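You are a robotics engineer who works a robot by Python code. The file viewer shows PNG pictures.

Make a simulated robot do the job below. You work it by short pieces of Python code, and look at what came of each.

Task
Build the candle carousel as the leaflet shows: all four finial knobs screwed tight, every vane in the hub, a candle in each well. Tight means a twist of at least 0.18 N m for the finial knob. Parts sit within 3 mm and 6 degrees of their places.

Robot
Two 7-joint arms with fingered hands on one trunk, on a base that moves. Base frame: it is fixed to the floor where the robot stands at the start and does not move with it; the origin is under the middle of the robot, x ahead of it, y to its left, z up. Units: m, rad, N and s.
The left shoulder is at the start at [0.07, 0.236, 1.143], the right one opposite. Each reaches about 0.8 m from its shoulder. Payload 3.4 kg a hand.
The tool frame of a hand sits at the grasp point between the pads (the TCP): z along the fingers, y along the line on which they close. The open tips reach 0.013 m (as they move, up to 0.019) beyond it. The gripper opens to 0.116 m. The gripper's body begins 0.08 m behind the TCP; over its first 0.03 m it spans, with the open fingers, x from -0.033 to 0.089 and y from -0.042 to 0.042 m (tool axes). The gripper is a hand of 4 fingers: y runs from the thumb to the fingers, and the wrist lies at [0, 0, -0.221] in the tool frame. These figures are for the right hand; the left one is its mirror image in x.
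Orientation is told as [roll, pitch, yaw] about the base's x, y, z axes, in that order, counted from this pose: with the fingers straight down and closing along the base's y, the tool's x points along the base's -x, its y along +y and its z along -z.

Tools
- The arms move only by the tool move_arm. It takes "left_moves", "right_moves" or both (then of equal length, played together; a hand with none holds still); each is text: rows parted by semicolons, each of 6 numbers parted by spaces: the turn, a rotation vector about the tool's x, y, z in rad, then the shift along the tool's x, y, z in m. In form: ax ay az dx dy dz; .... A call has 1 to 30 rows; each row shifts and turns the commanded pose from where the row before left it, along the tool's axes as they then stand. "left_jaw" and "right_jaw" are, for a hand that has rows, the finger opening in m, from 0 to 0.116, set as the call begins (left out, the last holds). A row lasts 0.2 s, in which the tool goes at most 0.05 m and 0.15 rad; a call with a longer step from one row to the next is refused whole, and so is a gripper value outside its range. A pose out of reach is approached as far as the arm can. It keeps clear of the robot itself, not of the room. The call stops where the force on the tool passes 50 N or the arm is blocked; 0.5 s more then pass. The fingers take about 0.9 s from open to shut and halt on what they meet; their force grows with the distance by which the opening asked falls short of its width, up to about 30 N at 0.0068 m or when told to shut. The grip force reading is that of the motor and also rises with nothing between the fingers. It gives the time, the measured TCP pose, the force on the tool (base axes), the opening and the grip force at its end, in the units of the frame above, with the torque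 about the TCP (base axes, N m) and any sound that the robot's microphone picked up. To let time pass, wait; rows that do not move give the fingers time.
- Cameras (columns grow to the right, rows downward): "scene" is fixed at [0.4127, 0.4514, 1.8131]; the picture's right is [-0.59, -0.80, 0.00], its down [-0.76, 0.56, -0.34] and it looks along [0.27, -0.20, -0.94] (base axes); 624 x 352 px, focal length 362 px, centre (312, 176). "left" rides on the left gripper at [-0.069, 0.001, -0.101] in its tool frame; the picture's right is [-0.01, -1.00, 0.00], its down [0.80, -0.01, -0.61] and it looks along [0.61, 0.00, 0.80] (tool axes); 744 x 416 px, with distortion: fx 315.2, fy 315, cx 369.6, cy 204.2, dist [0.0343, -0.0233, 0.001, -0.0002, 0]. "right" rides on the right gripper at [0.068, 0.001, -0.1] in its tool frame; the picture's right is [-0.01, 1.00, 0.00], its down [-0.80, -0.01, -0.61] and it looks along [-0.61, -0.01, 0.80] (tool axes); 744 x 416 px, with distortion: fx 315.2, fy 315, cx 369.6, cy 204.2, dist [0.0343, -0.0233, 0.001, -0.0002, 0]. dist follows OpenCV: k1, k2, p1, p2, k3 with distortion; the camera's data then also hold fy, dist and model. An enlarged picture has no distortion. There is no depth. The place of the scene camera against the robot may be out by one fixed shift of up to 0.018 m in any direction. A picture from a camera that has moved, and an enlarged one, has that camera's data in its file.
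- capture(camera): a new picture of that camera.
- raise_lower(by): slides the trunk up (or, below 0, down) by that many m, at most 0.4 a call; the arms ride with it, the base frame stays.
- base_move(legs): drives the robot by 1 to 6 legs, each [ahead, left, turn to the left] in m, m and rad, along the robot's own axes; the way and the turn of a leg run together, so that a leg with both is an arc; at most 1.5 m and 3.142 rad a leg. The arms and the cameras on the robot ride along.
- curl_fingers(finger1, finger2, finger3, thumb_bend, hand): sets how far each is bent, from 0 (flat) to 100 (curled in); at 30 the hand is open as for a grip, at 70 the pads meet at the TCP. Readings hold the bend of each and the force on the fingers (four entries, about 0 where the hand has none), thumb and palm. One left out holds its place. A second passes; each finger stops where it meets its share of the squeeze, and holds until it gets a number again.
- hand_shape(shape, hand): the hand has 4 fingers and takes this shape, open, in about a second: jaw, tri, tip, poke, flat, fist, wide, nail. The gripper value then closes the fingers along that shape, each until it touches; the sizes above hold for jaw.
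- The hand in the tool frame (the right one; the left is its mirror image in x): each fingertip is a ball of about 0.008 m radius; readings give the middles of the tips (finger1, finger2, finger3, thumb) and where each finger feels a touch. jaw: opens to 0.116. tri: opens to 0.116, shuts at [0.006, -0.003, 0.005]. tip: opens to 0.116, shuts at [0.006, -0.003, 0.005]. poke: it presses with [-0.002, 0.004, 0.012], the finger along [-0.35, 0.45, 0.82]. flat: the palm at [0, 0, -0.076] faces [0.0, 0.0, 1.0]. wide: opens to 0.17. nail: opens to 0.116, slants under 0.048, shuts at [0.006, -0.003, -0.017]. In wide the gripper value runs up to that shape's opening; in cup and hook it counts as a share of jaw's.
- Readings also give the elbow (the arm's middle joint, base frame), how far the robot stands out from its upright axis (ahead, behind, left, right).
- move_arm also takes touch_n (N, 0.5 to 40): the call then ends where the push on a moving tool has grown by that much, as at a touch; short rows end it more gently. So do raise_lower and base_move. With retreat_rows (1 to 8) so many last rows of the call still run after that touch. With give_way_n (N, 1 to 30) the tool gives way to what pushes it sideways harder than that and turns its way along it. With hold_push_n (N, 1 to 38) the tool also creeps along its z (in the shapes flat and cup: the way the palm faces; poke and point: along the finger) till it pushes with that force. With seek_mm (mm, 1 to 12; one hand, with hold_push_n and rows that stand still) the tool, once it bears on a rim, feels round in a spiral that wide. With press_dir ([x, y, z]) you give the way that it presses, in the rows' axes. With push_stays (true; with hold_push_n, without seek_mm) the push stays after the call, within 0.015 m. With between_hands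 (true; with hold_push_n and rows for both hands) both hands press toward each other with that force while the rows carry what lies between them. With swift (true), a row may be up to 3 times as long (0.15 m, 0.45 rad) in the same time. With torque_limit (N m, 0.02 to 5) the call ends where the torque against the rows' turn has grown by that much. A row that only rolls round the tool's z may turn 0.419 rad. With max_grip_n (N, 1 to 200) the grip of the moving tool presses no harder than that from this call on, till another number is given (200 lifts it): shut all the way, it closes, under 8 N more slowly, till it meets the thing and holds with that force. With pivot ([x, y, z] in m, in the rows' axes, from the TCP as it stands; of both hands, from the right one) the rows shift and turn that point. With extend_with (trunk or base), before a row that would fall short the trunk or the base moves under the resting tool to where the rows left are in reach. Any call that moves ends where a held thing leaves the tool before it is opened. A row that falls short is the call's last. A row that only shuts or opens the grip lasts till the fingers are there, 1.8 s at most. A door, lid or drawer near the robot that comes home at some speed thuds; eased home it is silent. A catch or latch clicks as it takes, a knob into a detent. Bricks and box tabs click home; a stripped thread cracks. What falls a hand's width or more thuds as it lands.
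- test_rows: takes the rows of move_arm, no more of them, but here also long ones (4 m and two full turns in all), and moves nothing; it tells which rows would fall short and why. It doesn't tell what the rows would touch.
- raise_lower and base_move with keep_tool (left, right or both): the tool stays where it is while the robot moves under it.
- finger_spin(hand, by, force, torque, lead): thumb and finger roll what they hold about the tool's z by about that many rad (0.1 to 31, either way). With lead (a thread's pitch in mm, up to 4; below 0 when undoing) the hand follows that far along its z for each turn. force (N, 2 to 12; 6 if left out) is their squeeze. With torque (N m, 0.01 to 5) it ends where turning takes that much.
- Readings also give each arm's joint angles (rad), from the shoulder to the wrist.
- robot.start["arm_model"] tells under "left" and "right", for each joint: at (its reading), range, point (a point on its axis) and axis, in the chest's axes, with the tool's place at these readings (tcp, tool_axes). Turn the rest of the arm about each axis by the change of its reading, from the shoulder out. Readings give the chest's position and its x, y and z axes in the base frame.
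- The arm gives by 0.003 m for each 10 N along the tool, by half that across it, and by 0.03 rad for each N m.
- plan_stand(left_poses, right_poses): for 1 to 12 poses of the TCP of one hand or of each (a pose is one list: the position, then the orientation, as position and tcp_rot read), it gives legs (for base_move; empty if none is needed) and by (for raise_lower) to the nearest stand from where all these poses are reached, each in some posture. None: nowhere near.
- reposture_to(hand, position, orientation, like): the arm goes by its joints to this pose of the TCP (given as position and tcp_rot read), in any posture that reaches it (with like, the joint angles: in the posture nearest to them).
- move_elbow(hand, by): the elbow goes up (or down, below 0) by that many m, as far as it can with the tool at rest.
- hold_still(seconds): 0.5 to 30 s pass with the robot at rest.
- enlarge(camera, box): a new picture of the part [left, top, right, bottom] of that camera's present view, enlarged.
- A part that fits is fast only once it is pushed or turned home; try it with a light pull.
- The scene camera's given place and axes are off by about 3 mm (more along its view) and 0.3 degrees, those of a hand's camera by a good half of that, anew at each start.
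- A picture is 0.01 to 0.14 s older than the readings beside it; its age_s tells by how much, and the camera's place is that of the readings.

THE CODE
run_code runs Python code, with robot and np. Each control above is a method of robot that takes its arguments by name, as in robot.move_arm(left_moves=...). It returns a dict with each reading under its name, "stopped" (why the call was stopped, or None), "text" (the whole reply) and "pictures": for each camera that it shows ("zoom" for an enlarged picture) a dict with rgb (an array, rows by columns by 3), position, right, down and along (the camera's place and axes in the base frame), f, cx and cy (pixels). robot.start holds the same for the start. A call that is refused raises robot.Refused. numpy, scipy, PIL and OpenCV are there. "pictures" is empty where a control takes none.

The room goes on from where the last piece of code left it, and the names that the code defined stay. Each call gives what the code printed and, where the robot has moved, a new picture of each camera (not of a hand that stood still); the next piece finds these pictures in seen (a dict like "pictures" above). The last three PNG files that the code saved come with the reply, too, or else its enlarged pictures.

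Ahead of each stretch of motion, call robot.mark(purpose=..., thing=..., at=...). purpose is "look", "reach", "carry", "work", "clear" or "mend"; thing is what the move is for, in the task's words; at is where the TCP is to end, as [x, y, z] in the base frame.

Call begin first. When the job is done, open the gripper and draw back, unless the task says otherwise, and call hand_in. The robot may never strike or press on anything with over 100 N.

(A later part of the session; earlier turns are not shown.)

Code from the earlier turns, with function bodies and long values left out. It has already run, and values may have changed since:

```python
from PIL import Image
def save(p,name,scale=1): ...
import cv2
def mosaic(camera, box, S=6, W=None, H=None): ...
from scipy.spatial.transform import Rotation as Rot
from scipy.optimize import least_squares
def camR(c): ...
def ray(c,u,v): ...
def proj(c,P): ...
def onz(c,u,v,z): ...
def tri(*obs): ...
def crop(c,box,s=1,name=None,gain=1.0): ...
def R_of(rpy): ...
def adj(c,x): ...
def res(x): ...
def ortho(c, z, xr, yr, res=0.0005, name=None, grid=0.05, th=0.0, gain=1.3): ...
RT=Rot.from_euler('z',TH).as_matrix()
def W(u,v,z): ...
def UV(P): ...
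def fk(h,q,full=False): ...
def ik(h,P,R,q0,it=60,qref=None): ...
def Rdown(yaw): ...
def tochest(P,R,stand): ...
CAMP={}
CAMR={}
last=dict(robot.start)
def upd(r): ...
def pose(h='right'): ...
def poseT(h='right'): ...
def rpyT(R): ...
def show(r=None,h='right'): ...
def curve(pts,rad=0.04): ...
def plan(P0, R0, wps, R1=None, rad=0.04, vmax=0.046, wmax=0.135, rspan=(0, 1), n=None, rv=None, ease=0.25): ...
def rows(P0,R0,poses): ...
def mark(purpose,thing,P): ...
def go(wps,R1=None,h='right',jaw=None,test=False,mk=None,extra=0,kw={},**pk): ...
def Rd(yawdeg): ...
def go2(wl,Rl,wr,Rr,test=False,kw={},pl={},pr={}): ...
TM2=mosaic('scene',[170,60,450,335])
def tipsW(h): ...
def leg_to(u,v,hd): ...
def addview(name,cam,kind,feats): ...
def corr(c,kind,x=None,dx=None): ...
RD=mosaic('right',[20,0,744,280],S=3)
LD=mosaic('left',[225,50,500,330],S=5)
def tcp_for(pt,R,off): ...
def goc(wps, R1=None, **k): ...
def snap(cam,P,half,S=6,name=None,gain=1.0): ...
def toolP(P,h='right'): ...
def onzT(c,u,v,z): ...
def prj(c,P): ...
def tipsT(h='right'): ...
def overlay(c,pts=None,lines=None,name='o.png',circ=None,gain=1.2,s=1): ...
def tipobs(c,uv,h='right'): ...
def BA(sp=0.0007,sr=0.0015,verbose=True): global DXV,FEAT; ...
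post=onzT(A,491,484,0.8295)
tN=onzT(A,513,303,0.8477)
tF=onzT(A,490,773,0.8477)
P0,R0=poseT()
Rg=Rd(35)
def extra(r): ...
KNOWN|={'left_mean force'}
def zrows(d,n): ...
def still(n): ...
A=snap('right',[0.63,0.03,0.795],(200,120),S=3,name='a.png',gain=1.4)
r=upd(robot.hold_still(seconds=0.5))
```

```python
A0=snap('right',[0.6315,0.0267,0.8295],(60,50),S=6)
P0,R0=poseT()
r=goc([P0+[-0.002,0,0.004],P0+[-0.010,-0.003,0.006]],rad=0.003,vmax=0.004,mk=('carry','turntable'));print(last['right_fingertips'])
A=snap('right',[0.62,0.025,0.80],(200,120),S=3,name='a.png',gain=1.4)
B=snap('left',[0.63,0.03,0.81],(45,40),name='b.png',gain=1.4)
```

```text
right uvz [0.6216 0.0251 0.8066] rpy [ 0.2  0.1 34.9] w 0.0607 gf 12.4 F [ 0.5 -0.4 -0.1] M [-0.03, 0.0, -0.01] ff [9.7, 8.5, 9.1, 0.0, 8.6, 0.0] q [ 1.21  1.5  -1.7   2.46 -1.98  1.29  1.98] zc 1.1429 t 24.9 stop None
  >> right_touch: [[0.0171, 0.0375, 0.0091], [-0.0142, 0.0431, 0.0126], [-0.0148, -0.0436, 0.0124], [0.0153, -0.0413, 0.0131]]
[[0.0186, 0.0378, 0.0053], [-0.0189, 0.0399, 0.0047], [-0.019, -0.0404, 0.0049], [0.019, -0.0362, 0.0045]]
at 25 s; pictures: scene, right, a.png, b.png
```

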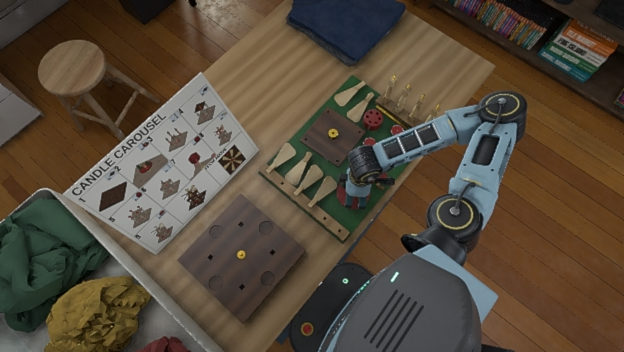

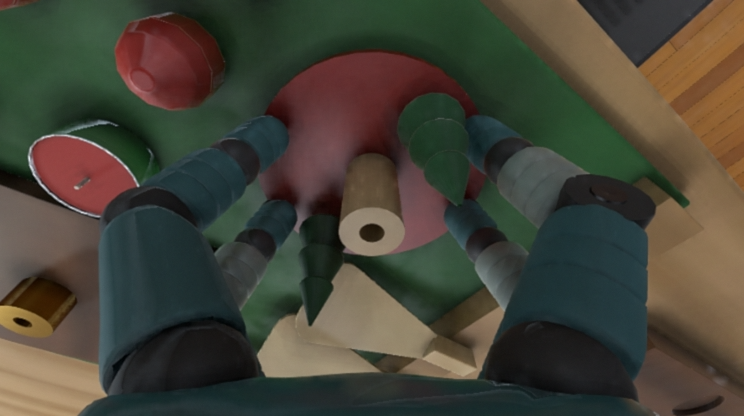

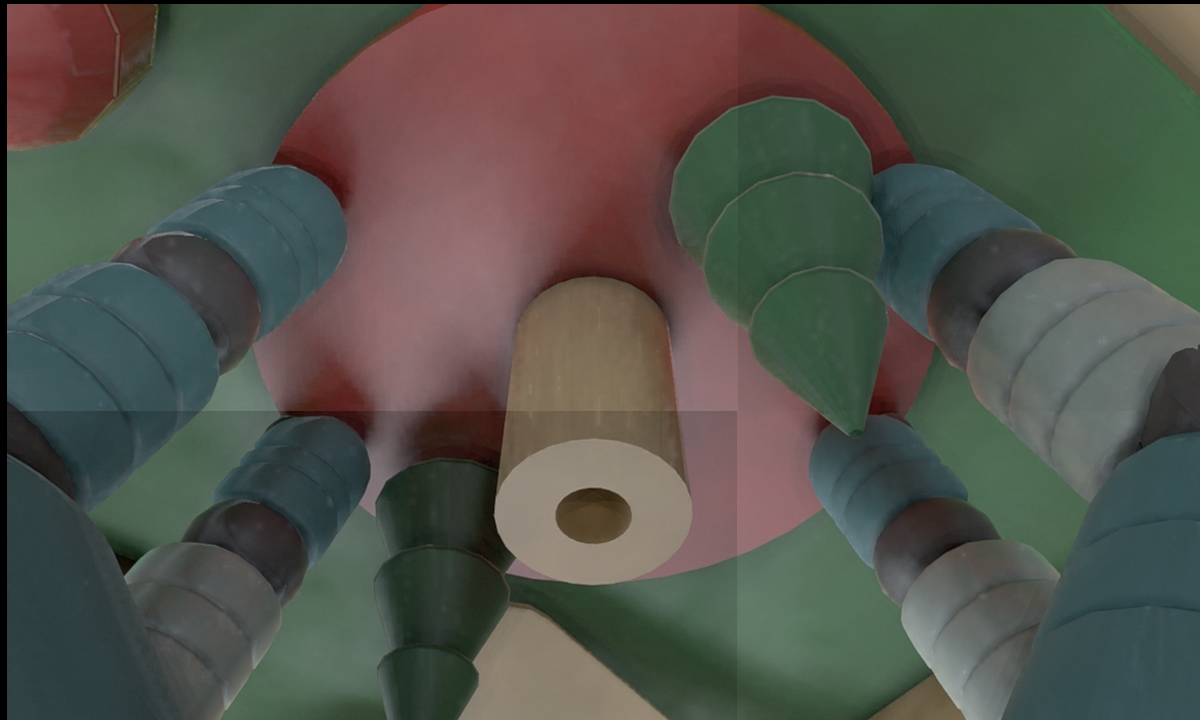

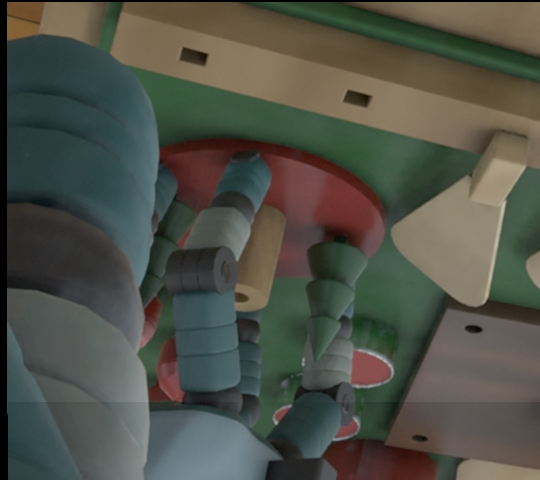

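```python
def rayT(c,u,v):
    o,d=ray(corr(c,c['kind']),u+0.5,v+0.5);return UV(o),UV(d)
def triT(*obs):
    P,e=tri(*[(corr(c,c['kind']),u+0.5,v+0.5) for c,u,v in obs]);return UV(P),e
def ring(P,rad,R=np.eye(3),n=48): 
    t=np.linspace(0,2*np.pi,n+1);return np.array(P)+np.stack([rad*np.cos(t),rad*np.sin(t),0*t],1)@R.T
for z in (0.8295,0.831,0.833,0.836):
    c_=onzT(A,593.5,516,z);print(z,c_,np.linalg.norm(onzT(A,495,512,z)-onzT(A,692,512,z)))
print(onzT(A0,*np.array(prj(A0,[0.6315,0.0267,0.8295])),0.8295))
save(A0,'a0.png');Cc=snap('scene',[0.62,0.03,0.81],(40,35),name='c.png',gain=1.4)
A1=snap('right',[0.62,0.025,0.8295],(60,50),S=6,name='a1.png')
```

```text
0.8295 [0.6218 0.0246 0.8295] 0.02201191724970935
0.831 [0.6207 0.0238 0.831 ] 0.021591457261031788
0.833 [0.6192 0.0227 0.833 ] 0.021030843942794884
0.836 [0.6169 0.0212 0.836 ] 0.0201899239654395
[0.6315 0.0267 0.8295]
at 25 s; pictures: a0.png, c.png, a1.png
```

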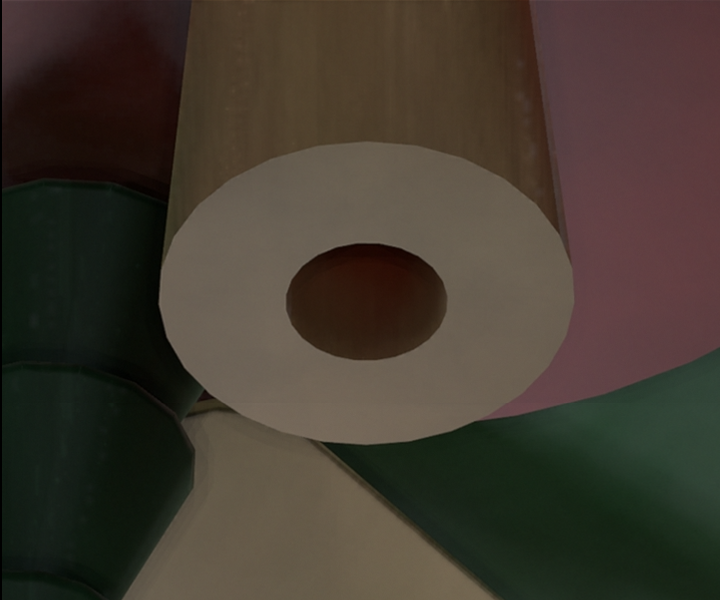

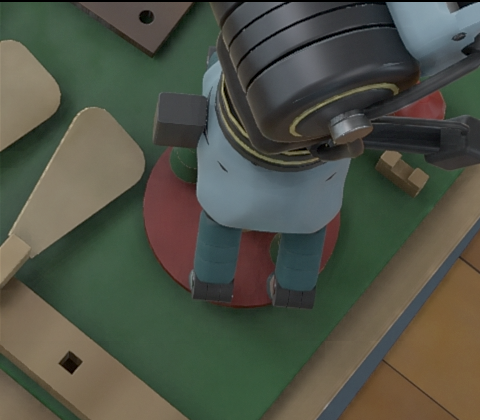

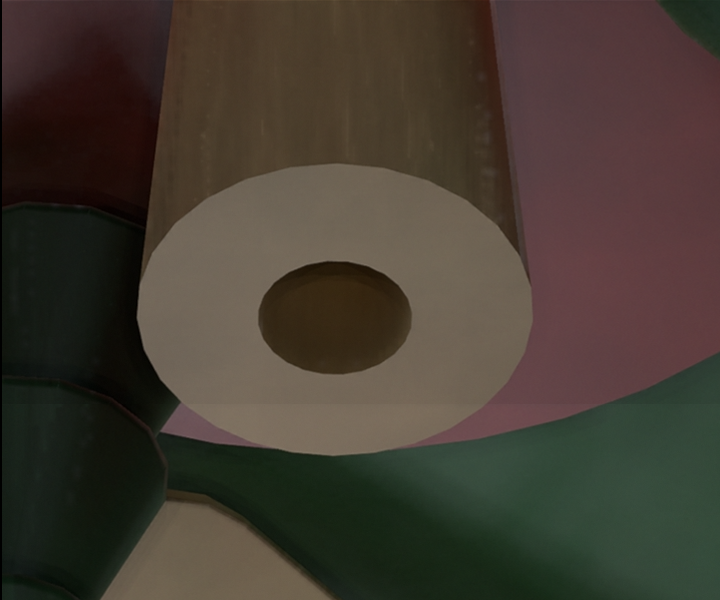

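```python
def circfit(c,P,rad,R=np.eye(3),w=14,sign=0,n=60,fixz=False,arc=None,verbose=True,chan=None):
    # fit a circle of known radius & axis to edges in one picture
    g=cv2.GaussianBlur(c['rgb'].astype(np.float32),(0,0),1.2);P=np.array(P,float)
    from scipy.ndimage import map_coordinates as mc
    for it in range(3):
        pts=ring(P,rad,R,n)[:-1]
        if arc is not None: pts=pts[arc]
        uv=prj(c,pts);uv2=prj(c,P+(pts-P)*1.02);nn=uv2-uv;nn/=np.linalg.norm(nn,axis=1)[:,None]
        s=np.arange(-w,w+0.1,0.5);Q=uv[:,None,:]+nn[:,None,:]*s[None,:,None]
        val=np.stack([mc(g[...,k],[Q[...,1],Q[...,0]],order=1,mode='nearest') for k in range(3)],-1)
        d=np.gradient(val,axis=1);m=np.linalg.norm(d,axis=2) if sign==0 else sign*d.sum(2)
        j=m.argmax(1);E=Q[np.arange(len(j)),j];ok=(j>0)&(j<len(s)-1)&(E[:,0]>3)&(E[:,1]>3)&(E[:,0]<g.shape[1]-3)&(E[:,1]<g.shape[0]-3)
        def res(x):
            dx=np.r_[x[:2],0 if fixz else x[2]];return (((prj(c,pts+dx)-E)*nn).sum(1))[ok]
        o=least_squares(res,np.zeros(3),loss='cauchy',f_scale=1.0,x_scale=1e-3);P=P+np.r_[o.x[:2],0 if fixz else o.x[2]];w=max(4,w/2)
    if verbose:print('circle',P,'med',np.median(abs(o.fun)).round(2),ok.sum())
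    return P
pa=circfit(A0,[0.6318,0.0262,0.8295],0.011,w=25);pb=circfit(A1,[0.6218,0.0246,0.8295],0.011,w=20);print(toolP(pb))
P0,R0=poseT()
r=goc([P0+[0.001,0,0.006]],vmax=0.004,mk=('carry','turntable'));print(last['right_fingertips'])
A2=snap('right',pb+[0,0,0.004],(60,50),S=6,name='a1.png')
pc=circfit(A2,pb+[0.001,0,0.005],0.011,w=40);print(toolP(pc))
B=snap('left',[0.63,0.03,0.81],(45,40),name='b.png',gain=1.4)
```

```text
circle [0.632  0.0272 0.8288] med 0.41 60
circle [0.6217 0.0244 0.8297] med 0.61 59
[ 0.0003 -0.0005 -0.0231]
right uvz [0.6212 0.0233 0.8115] rpy [ 0.2  0.1 34.9] w 0.0606 gf 11.7 F [-0.3 -0.1 -1.2] M [0.02, 0.0, -0.01] ff [10.8, 8.9, 9.1, 0.0, 8.8, 0.1] q [ 1.22  1.5  -1.69  2.47 -1.96  1.31  1.97] zc 1.1429 t 25.9 stop None
  >> right_touch: [[0.0162, 0.0378, 0.0093], [-0.0142, 0.0427, 0.0132], [-0.0141, -0.044, 0.0127], [0.0151, -0.041, 0.0131]]
[[0.0186, 0.0378, 0.0053], [-0.0198, 0.0386, 0.005], [-0.019, -0.0404, 0.0049], [0.019, -0.0362, 0.0045]]
circle [0.6243 0.0238 0.8351] med 0.53 59
[-0.0028 -0.0013 -0.0236]
at 26 s; pictures: scene, right, a1.png, b.png
```

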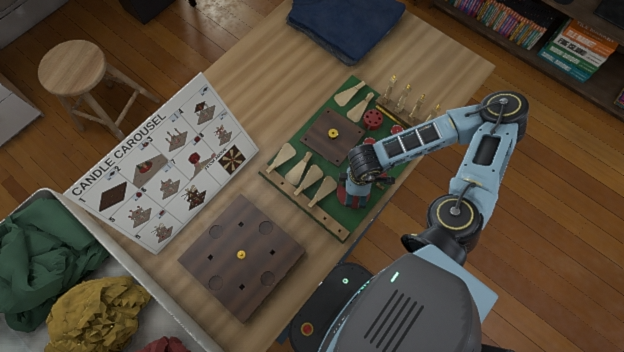

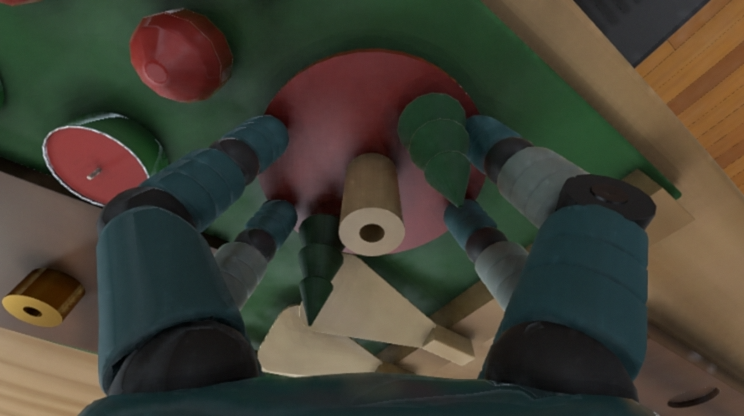

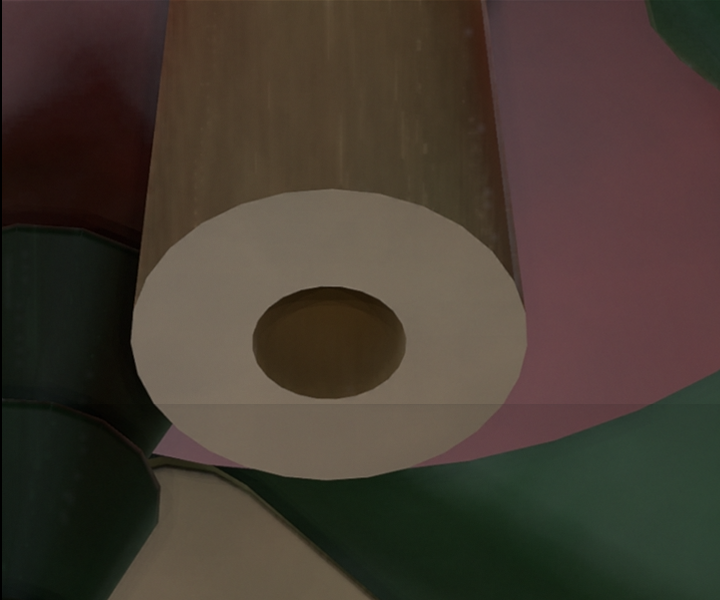

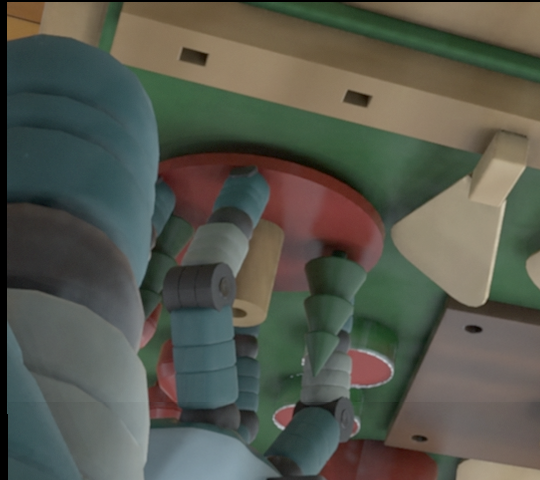

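```python
def camtool(c,h='right'):
    Rt=camR(c)@CAMR[h].T;return np.array(c['position'])-Rt@CAMP[h],Rt
def fresh(c=None,h='right'):
    if c is None: c=robot.capture(camera=h)['pictures'][h]
    P,Rt=camtool(c,h);last[h+'_position']=P;last[h+'_tcp_rot']=Rot.from_matrix(Rt@np.diag([-1,1,-1.])).as_euler('xyz')
fresh(A2);print(poseT()[0],toolP(pc))
HOLD=toolP(pc)
mark('carry','turntable',[0.746,0.365,0.86])
r=upd(robot.raise_lower(by=0.05));show()
Rg=Rd(38.5)
pin=FEAT['pin']
r=goc([[0.635,0.10,0.868],[pin[0],pin[1],0.862]],Rg,vmax=0.035,mk=('carry','turntable'))
A=snap('right',[pin[0],pin[1],0.81],(330,200),S=2,name='a.png',gain=1.4)
B=snap('left',pin+[0,0,0.015],(75,65),name='b.png',gain=1.4)
```

```text
[0.6244 0.0225 0.812 ] [-0.0007  0.001  -0.0231]
right uvz [0.6226 0.024  0.8617] rpy [ 0.2  0.1 34.9] w 0.0605 gf 12.6 F [0.  0.6 0.5] M [0.01, 0.01, -0.01] ff [10.7, 9.0, 9.3, 0.1, 8.8, 0.0] q [ 1.2   1.5  -1.66  2.46 -1.96  1.31  1.97] zc 1.1915 t 27.2 stop None
right uvz [0.7453 0.364  0.8645] rpy [-0.2 -0.2 38.7] w 0.0601 gf 11.9 F [-0.2  0.   0. ] M [0.03, -0.02, 0.02] ff [10.0, 8.9, 9.2, 0.0, 9.0, 0.0] q [ 1.28  0.08 -1.58  1.48 -1.86  1.51  2.31] zc 1.1906 t 31.1 stop None
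  >> right_touch: [[0.0176, 0.0384, 0.0083], [-0.0135, 0.0424, 0.0132], [-0.0134, -0.0438, 0.0133], [0.0147, -0.0408, 0.0132]]
at 31 s; pictures: scene, right, left, a.png, b.png
```

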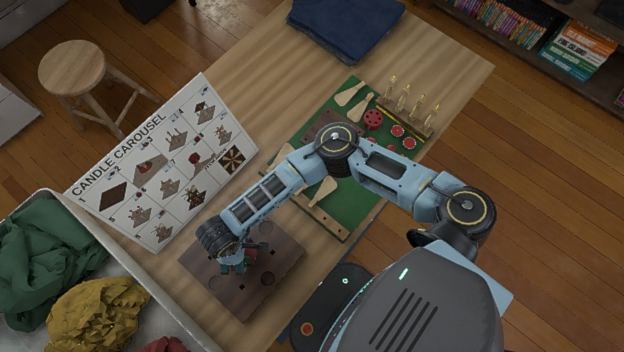

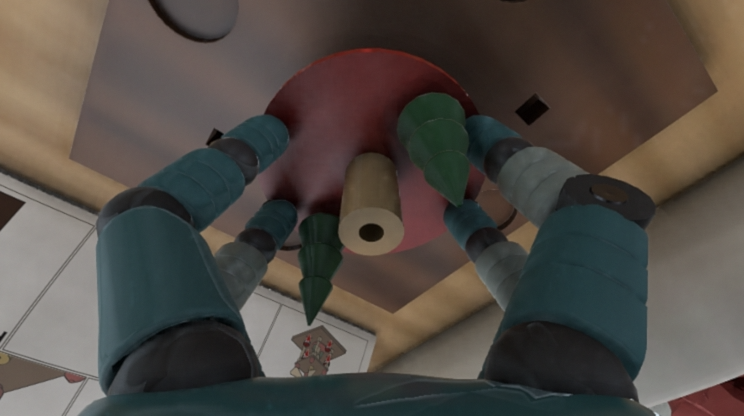

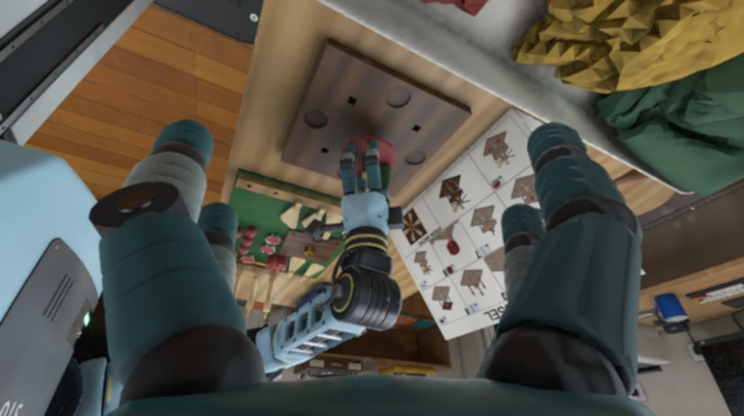

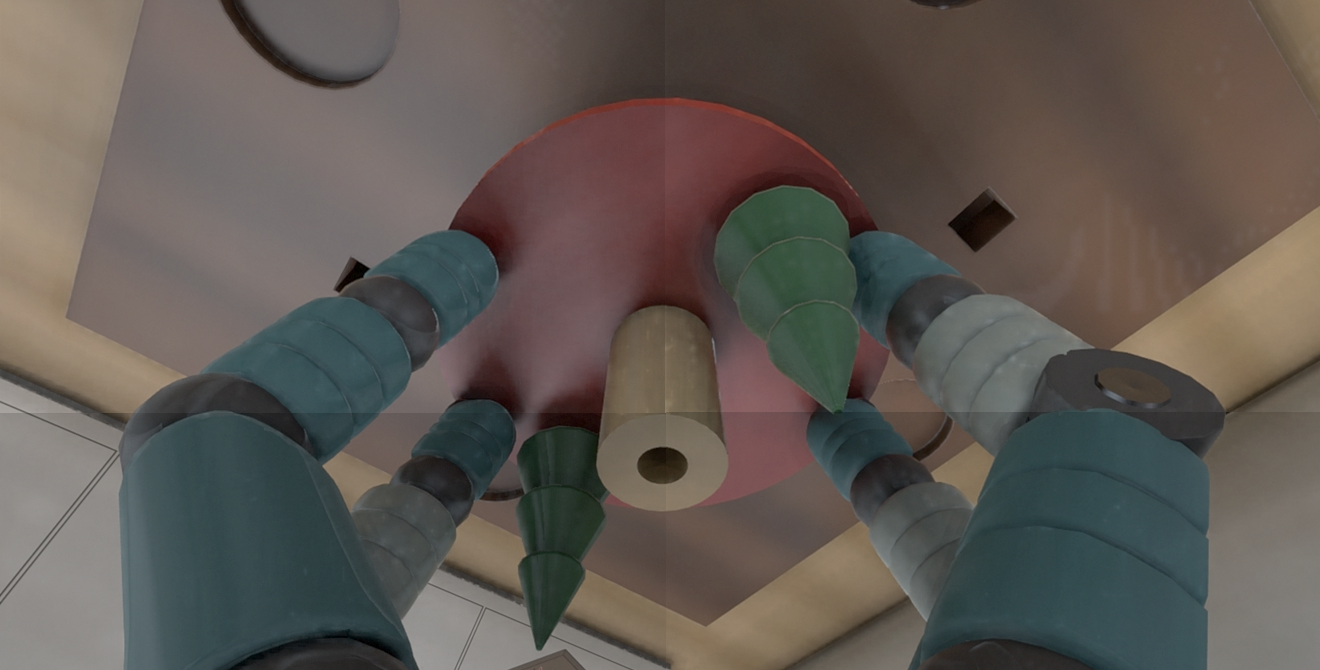

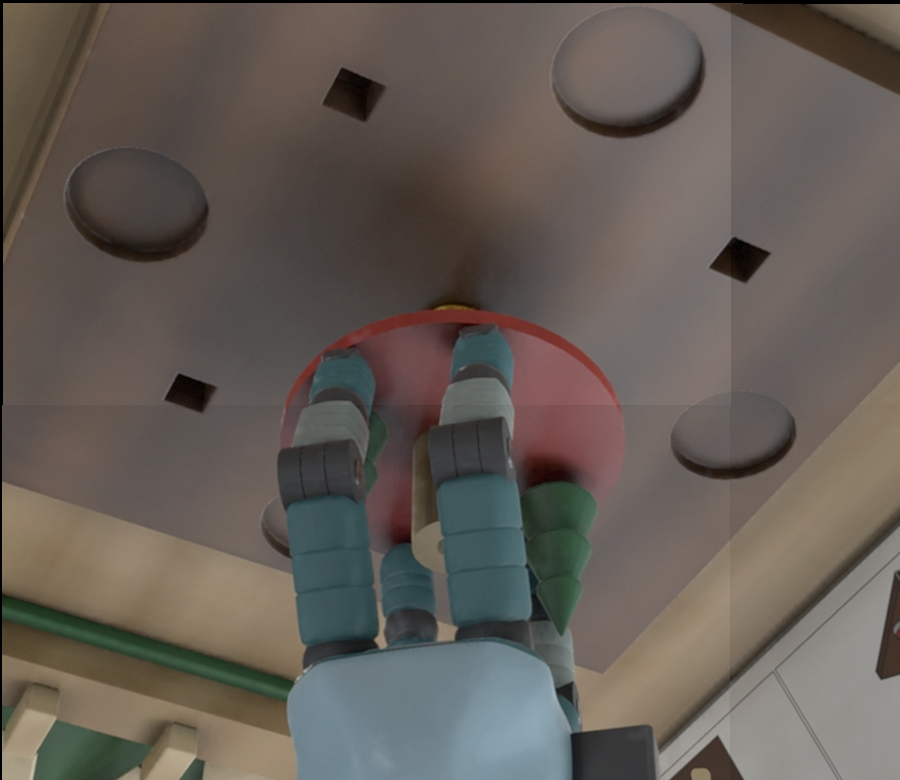

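```python
from scipy.ndimage import map_coordinates as mc
def seg(a,b,n,trim=0.15):
    a=np.array(a,float);b=np.array(b,float);t=np.linspace(trim,1-trim,n)[:,None];return a+(b-a)*t,np.tile((b-a)/np.linalg.norm(b-a),(n,1))
def poly(P,n,trim=0.15):
    o=[seg(P[i],P[(i+1)%len(P)],n,trim) for i in range(len(P))];return np.vstack([a for a,b in o]),np.vstack([b for a,b in o])
def circ(C,rad,n,R=np.eye(3),t0=0,t1=2*np.pi):
    t=t0+(np.arange(n)+.5)/n*(t1-t0);return np.array(C)+np.stack([rad*np.cos(t),rad*np.sin(t),0*t],1)@R.T,np.stack([-np.sin(t),np.cos(t),0*t],1)@R.T
def sq(C,h,R=np.eye(3)): return np.array(C)+np.array([[h,h,0],[-h,h,0],[-h,-h,0],[h,-h,0]])@R.T
def cat(L): return np.vstack([a for a,b in L]),np.vstack([b for a,b in L])
def Rz(a): return Rot.from_euler('z',a).as_matrix()
def prjd(c,P,dx=None):
    d=None if dx is None else np.r_[RT@dx[:3],RT@dx[3:]]
    return np.atleast_2d(proj(corr(c,c['kind'],dx=d),np.atleast_2d(P)@RT.T))-0.5
def blur(c):
    if '_g' not in c: c['_g']=cv2.GaussianBlur((c['rgb'].astype(np.float32)/255)**0.6*255,(0,0),1.3)
    return c['_g']
def efit(fun,x0,sig,ws=(12,6,3),thr=1.0,verbose=True,fs=0.8,ret=False):
    # fun(x) -> list of (cam, dx or None, points, tangents); edges are sought along the normals
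    x=np.array(x0,float);x0=x.copy();sig=np.array(sig,float)
    for w in ws:
        D=[]
        for c,dx,P,T in fun(x):
            g=blur(c);uv=prjd(c,P,dx);t=prjd(c,P+T*1e-4,dx)-uv;t/=np.linalg.norm(t,axis=1)[:,None];nn=t[:,::-1]*[1,-1]
            s=np.arange(-w,w+0.01,0.5);Q=uv[:,None,:]+nn[:,None,:]*s[None,:,None]
            val=sum(np.stack([mc(g[...,k],[(Q+t[:,None,:]*o)[...,1],(Q+t[:,None,:]*o)[...,0]],order=1,mode='nearest') for k in range(3)],-1) for o in(-2,0,2))/3
            m=np.linalg.norm(np.gradient(val,axis=1),axis=2)*2
            j=(m*np.exp(-0.5*(s/(1.2*w))**2)).argmax(1);i=np.arange(len(j));jj=np.clip(j,1,len(s)-2)
            a,b,cc=m[i,jj-1],m[i,jj],m[i,jj+1];off=np.clip(0.5*(a-cc)/np.minimum(a-2*b+cc,-1e-6),-1,1)
            E=uv+nn*(s[jj]+off*0.5)[:,None]
            ok=(j>0)&(j<len(s)-1)&(b>thr)&(E[:,0]>8)&(E[:,1]>8)&(E[:,0]<g.shape[1]-4)&(E[:,1]<g.shape[0]-4)
            D.append((E,nn,ok))
        def raw(x): return np.concatenate([((prjd(c,P,dx)-E)*nn).sum(1)[ok] for (c,dx,P,T),(E,nn,ok) in zip(fun(x),D)])
        f_=max(fs,w/5)
        def res(x):
            e=raw(x);return np.r_[np.sign(e)*f_*np.sqrt(np.log1p((e/f_)**2))/1.5,(x-x0)/sig]
        o=least_squares(res,x,x_scale=np.minimum(sig,1e-2),max_nfev=25);x=o.x
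    e=raw(x);sd=np.sqrt(np.diag(np.linalg.inv(o.jac.T@o.jac)))
    if verbose: print('efit n',len(e),'inl',int((abs(e)<1).sum()),'med',np.median(abs(e)).round(2))
    return (x,sd) if ret else x
def board_pts(b,wells=True,edges=True):
    cu,cv_,z,yaw,hs,hh,wr,wR,bh=b;R=Rz(yaw);C=np.array([cu,cv_,z]);L=[]
    for su in(1,-1):
        for sv in(1,-1): L.append(poly(sq(C+R@[su*hs,sv*hs,0],hh,R),5))
    if wells:
        for d in([1,0,0],[-1,0,0],[0,1,0],[0,-1,0]): L.append(circ(C+R@np.array(d)*wr,wR,20))
    if edges: L.append(poly(sq(C,bh,R),24,0.03))
    return cat(L)
TM2['kind']='scene';LD['kind']='left';RD['kind']='right'
B0=[0.7463,0.3655,0.803,0,0.06,0.0063,0.0985,0.0196,0.125]
def f(x): 
    P,T=board_pts(x[:9]);return [(TM2,None,P,T),(LD,x[9:15],P,T),(B,x[15:21],P,T),(A,x[21:27],P,T)]
pn=[0.001]*3+[0.0015]*3
x,sd=efit(f,np.r_[B0,np.zeros(18)],[.002,.002,.001,.02,.002,.001,.002,.001,.002]+pn*3,ws=(10,6,3,3),ret=True)
BOARD=x[:9];print(BOARD,sd[:9]);print(x[9:].reshape(-1,6))
def ovl(c,P,dx=None,name='o.png',gain=1.4,s=1,box=None):
    im=np.clip((c['rgb']/255.)**(1/gain)*255,0,255).astype(np.uint8).copy();uv=prjd(c,P,dx)
    if box is not None: im=im[box[1]:box[3],box[0]:box[2]].copy();uv=uv-box[:2]
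    if s!=1: im=cv2.resize(im,None,fx=s,fy=s,interpolation=cv2.INTER_CUBIC);uv=(uv+.5)*s-.5
    for q in uv:
        if abs(q).max()<1e4: cv2.circle(im,(int(q[0]*16),int(q[1]*16)),20,(0,255,255),-1,cv2.LINE_AA,4)
    if name: Image.fromarray(im).save(name)
    return im
ovl(A,board_pts(BOARD)[0],x[21:27]);
```

```text
efit n 849 inl 726 med 0.31
[ 0.7466  0.3657  0.8024 -0.003   0.0601  0.0062  0.0981  0.0195  0.125 ] [0.0002 0.0001 0.0006 0.0006 0.0001 0.     0.0001 0.     0.0001]
[[-0.0011  0.0021  0.0013  0.0012 -0.002   0.001 ]
 [-0.0016  0.0024  0.001   0.0006 -0.001   0.0003]
 [ 0.0005  0.0008  0.0009  0.0012 -0.0012 -0.0012]]
at 31 s; pictures: o.png
```

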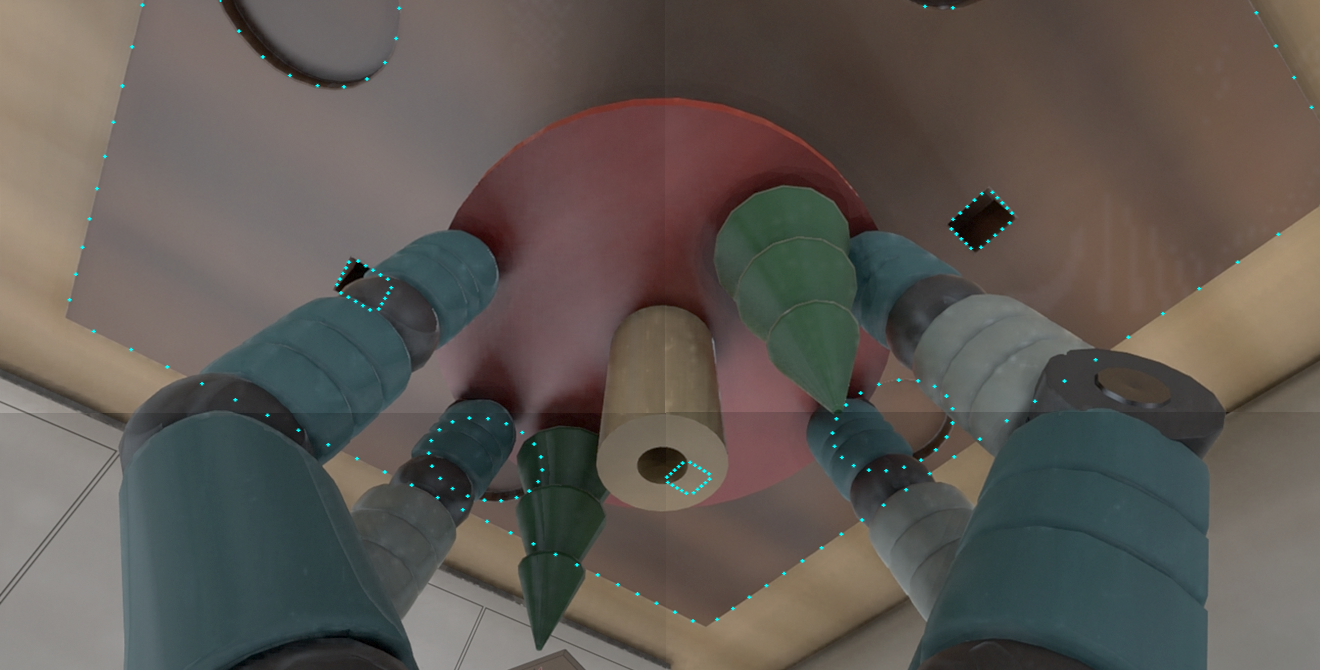

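```python
dA=x[21:27];dB=x[15:21]
fresh(A);P0,R0=poseT();c0=P0+R0@HOLD+dA[:3]
def tt_pts(y):
    R=Rot.from_rotvec([y[3],y[4],0]).as_matrix();C=y[:3]   # C: middle of the disc's top face
    return cat([circ(C,y[5],70,R),circ(C+R@[0,0,y[6]],0.011,30,R),circ(C+R@[0,0,y[6]],0.0043,16,R)])
f=lambda y:[(A,dA,*tt_pts(y)),(B,dB,*tt_pts(y))]
y,sd=efit(f,np.r_[c0-[0,0,0.035],0,0,0.0476,0.035],[.003,.003,.003,.03,.03,.0005,.002],ws=(8,5,3),ret=True);print(y,sd)
print('offset to pin',y[:2]-BOARD[:2],'tcp',P0)
i1=ovl(A,tt_pts(y)[0],dA,name=None,box=[400,60,940,560],s=2);i2=ovl(B,tt_pts(y)[0],dB,name=None,box=[200,200,740,700],s=2);Image.fromarray(np.hstack([i1,i2])).save('o.png')
```

```text
efit n 194 inl 142 med 0.36
[ 0.7462  0.3657  0.8522 -0.0043  0.0039  0.048   0.0351] [0.0001 0.0001 0.0001 0.0022 0.0024 0.     0.0002]
offset to pin [-0.0004 -0.0001] tcp [0.7461 0.3641 0.863 ]
at 31 s; pictures: none, as the robot has not moved
```

View /workdir/runs/start0/o.png

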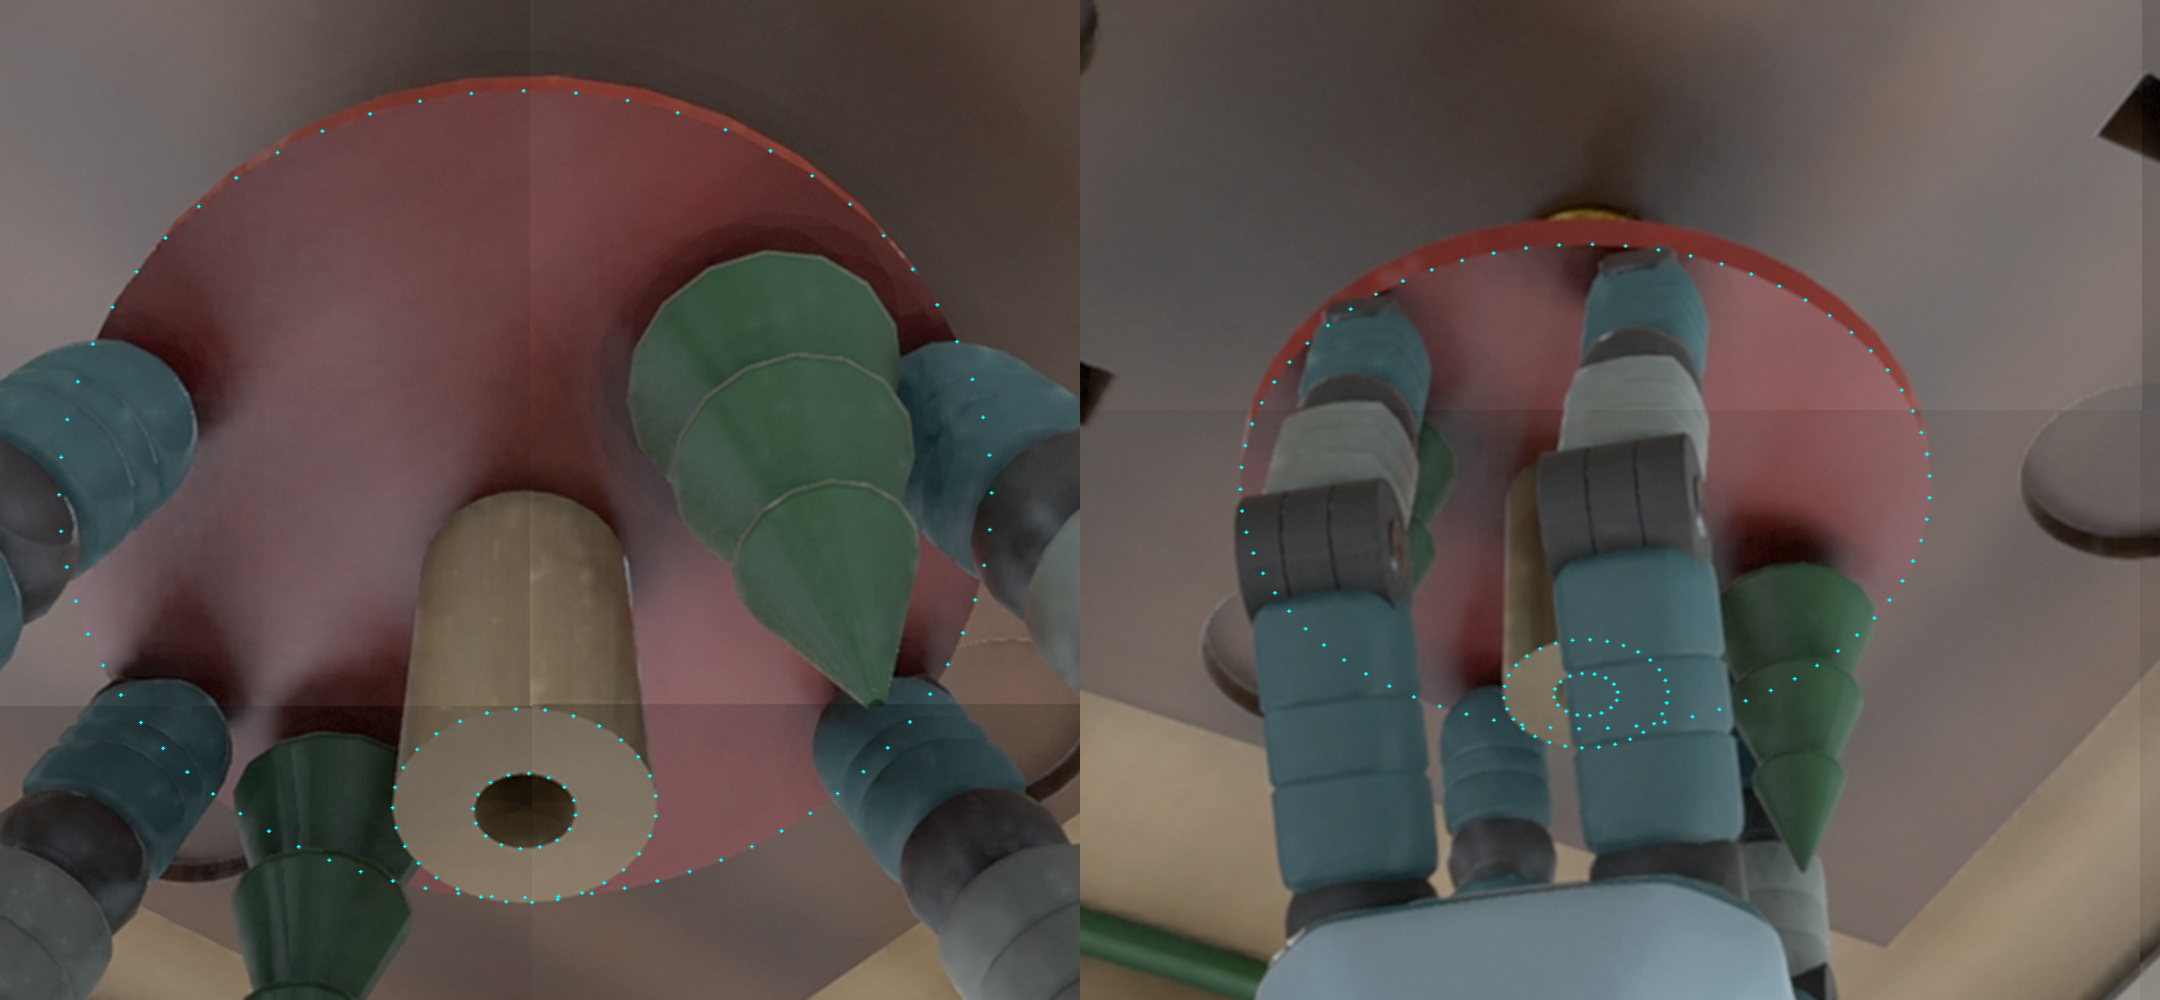

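```python
def rel(ds,R1=None,h='right',**k):
    P0,R0=poseT(h);return goc([P0+np.array(d) for d in ds],R1,h=h,**k)
def down(d,n,touch,mk=None,lat=(0,0),h='right',**kw):
    P0,R0=poseT(h);D=np.array([lat[0],lat[1],-d]);ps=[(P0+D*(i+1)/n,R0) for i in range(n)]
    if mk: mark(mk[0],mk[1],P0+D)
    r=upd(robot.move_arm(**{h+'_moves':rows(P0,R0,ps)},touch_n=touch,**kw));show(h=h);extra(r);return r
r=rel([[0.0004,0.0001,-0.027]],vmax=0.015,mk=('carry','turntable'))
r=down(0.019,8,3,mk=('carry','turntable'))
A=snap('right',pin,(330,200),S=2,name='a.png',gain=1.4)
B=snap('left',pin+[0,0,0.015],(75,65),name='b.png',gain=1.4)
def locate(c,ws=(10,6,3),verbose=False,**k):
    P,T=board_pts(BOARD,**k);dx=efit(lambda x:[(c,x,P,T)],np.zeros(6),[0.0015]*3+[0.002]*3,ws=ws,verbose=verbose);c['dx']=dx;return dx
print(locate(A),locate(B))
dA,dB=A['dx'],B['dx'];fresh(A);P0,R0=poseT();c0=P0+R0@HOLD+dA[:3]
y=efit(f,np.r_[c0-[0,0,0.035],0,0,0.048,0.035],[.003,.003,.003,.03,.03,.0001,.0001],ws=(8,5,3));print(y)
```

```text
right uvz [0.7464 0.3657 0.8371] rpy [-0.2 -0.2 38.7] w 0.0601 gf 12.7 F [ 0.  -0.3 -0.4] M [-0.02, 0.01, -0.01] ff [10.2, 8.9, 9.3, 0.0, 9.1, 0.0] q [ 1.24  0.06 -1.62  1.43 -1.9   1.46  2.28] zc 1.1906 t 32.2 stop None
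  >> right_touch: [[0.0169, 0.0377, 0.0102], [-0.0141, 0.0429, 0.0128], [-0.014, -0.0438, 0.0131], [0.0152, -0.0407, 0.0121]]
right uvz [0.7462 0.365  0.8323] rpy [-0.2 -0.2 38.7] w 0.0601 gf 11.8 F [ 0.1 -0.2 -0.4] M [0.0, 0.03, 0.01] ff [10.6, 9.1, 9.6, 0.0, 9.0, 0.1] q [ 1.23  0.06 -1.62  1.43 -1.9   1.45  2.28] zc 1.1906 t 33.6 stop stopped in row 4 (right hand): the force on the tool changed by as much as was asked; the commanded pose now lies on the row's line, as far along as the tool got
  >> right_touch: [[0.0177, 0.0375, 0.0103], [-0.0142, 0.0429, 0.0122], [-0.0146, -0.0436, 0.0129], [0.0147, -0.0411, 0.0124]]
  >> stopped in row 4 (right hand): the force on the tool changed by as much as was asked; the commanded pose now lies on the row's line, as far along as the tool got
[-0.0006 -0.0002 -0.0007  0.0007 -0.0016  0.001 ] [-0.0018  0.0025  0.0011  0.0006 -0.0012  0.0001]
efit n 194 inl 135 med 0.44
[ 0.7469  0.3664  0.8205 -0.0041  0.0072  0.048   0.035 ]
at 34 s; pictures: scene, right, a.png, b.png
```

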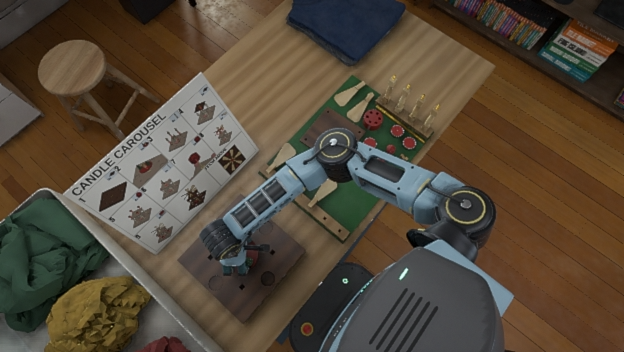

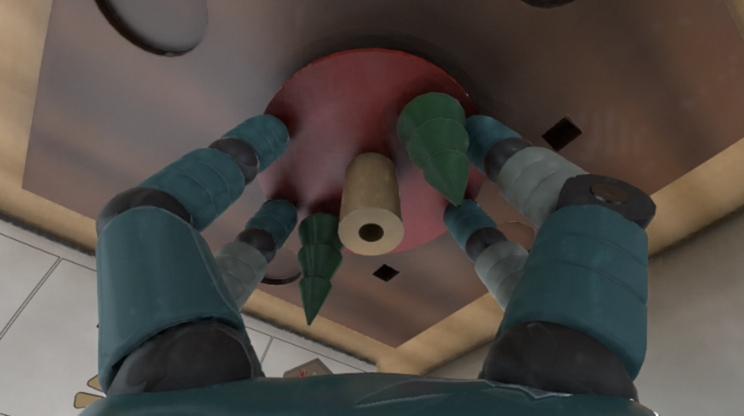

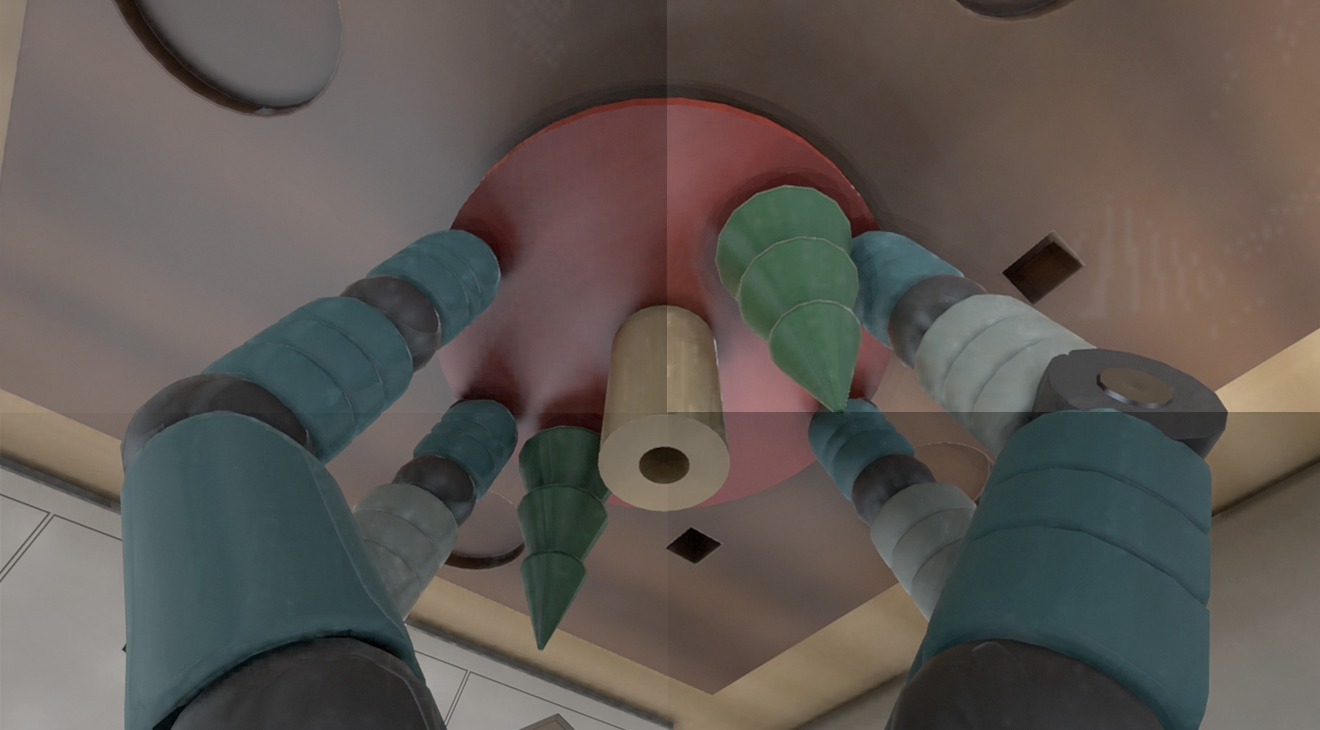

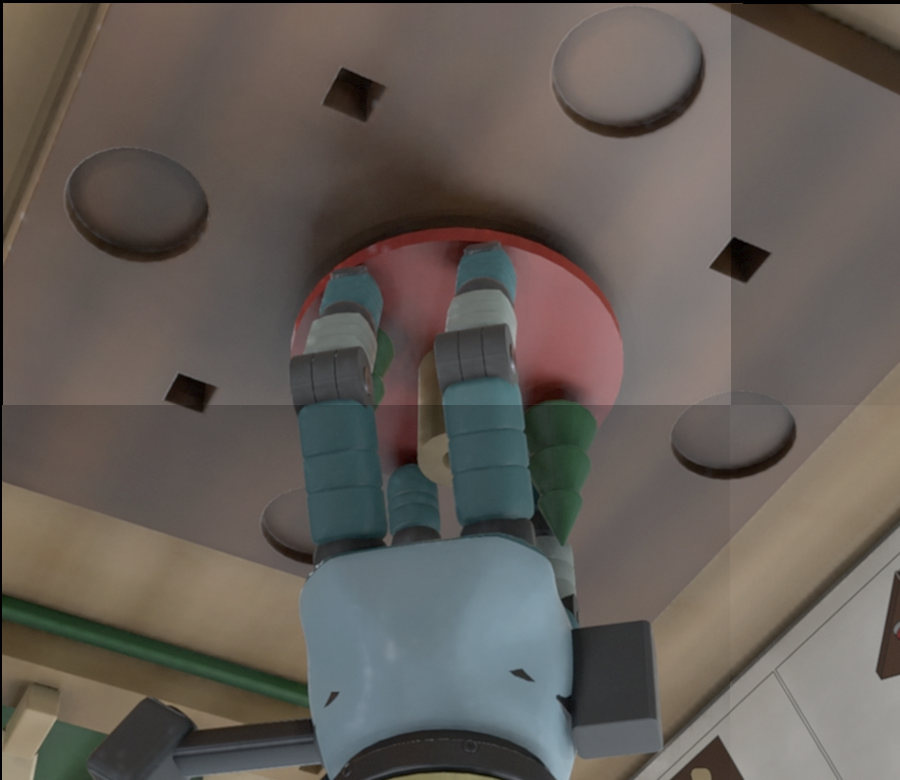

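```python
def path_touch(ds,touch,mk=None,h='right',**kw):
    P0,R0=poseT(h);ps=[(P0+np.array(d),R0) for d in ds]
    if mk: mark(mk[0],mk[1],ps[-1][0])
    r=upd(robot.move_arm(**{h+'_moves':rows(P0,R0,ps)},touch_n=touch,**kw));show(h=h);extra(r);return r
e=BOARD[:2]-y[:2]
r=path_touch([[e[0],e[1],-0.0015*i] for i in range(0,10)],5,mk=('carry','turntable'))
def ttfit():
    global A,B,dA,dB,y
    A=snap('right',pin,(330,200),S=2,gain=1.4);B=snap('left',pin+[0,0,0.015],(75,65),name='b.png',gain=1.4)
    dA,dB=locate(A),locate(B);fresh(A);P0,R0=poseT();c0=P0+R0@HOLD+dA[:3]
    y=efit(f,np.r_[c0-[0,0,0.035],0,0,0.048,0.035],[.003,.003,.003,.03,.03,.0001,.0001],ws=(8,5,3));print(y)
ttfit()
```

```text
right uvz [0.7456 0.3646 0.8212] rpy [-0.2 -0.2 38.7] w 0.0601 gf 12.1 F [ 0.2 -0.6 -0.8] M [0.0, 0.01, 0.0] ff [10.7, 9.4, 10.1, 0.0, 9.2, 0.0] q [ 1.22  0.06 -1.64  1.41 -1.92  1.43  2.28] zc 1.1906 t 36.4 stop stopped in row 10 (right hand): the force on the tool changed by as much as was asked; the commanded pose now lies on the row's line, as far along as the tool got
  >> right_touch: [[0.0171, 0.0386, 0.0099], [-0.0141, 0.0431, 0.0127], [-0.0138, -0.0435, 0.013], [0.0153, -0.0409, 0.0133]]
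  >> stopped in row 10 (right hand): the force on the tool changed by as much as was asked; the commanded pose now lies on the row's line, as far along as the tool got
efit n 191 inl 138 med 0.39
[ 0.7468  0.3658  0.8097 -0.0038  0.0062  0.048   0.035 ]
at 36 s; pictures: scene, right, b.png
```

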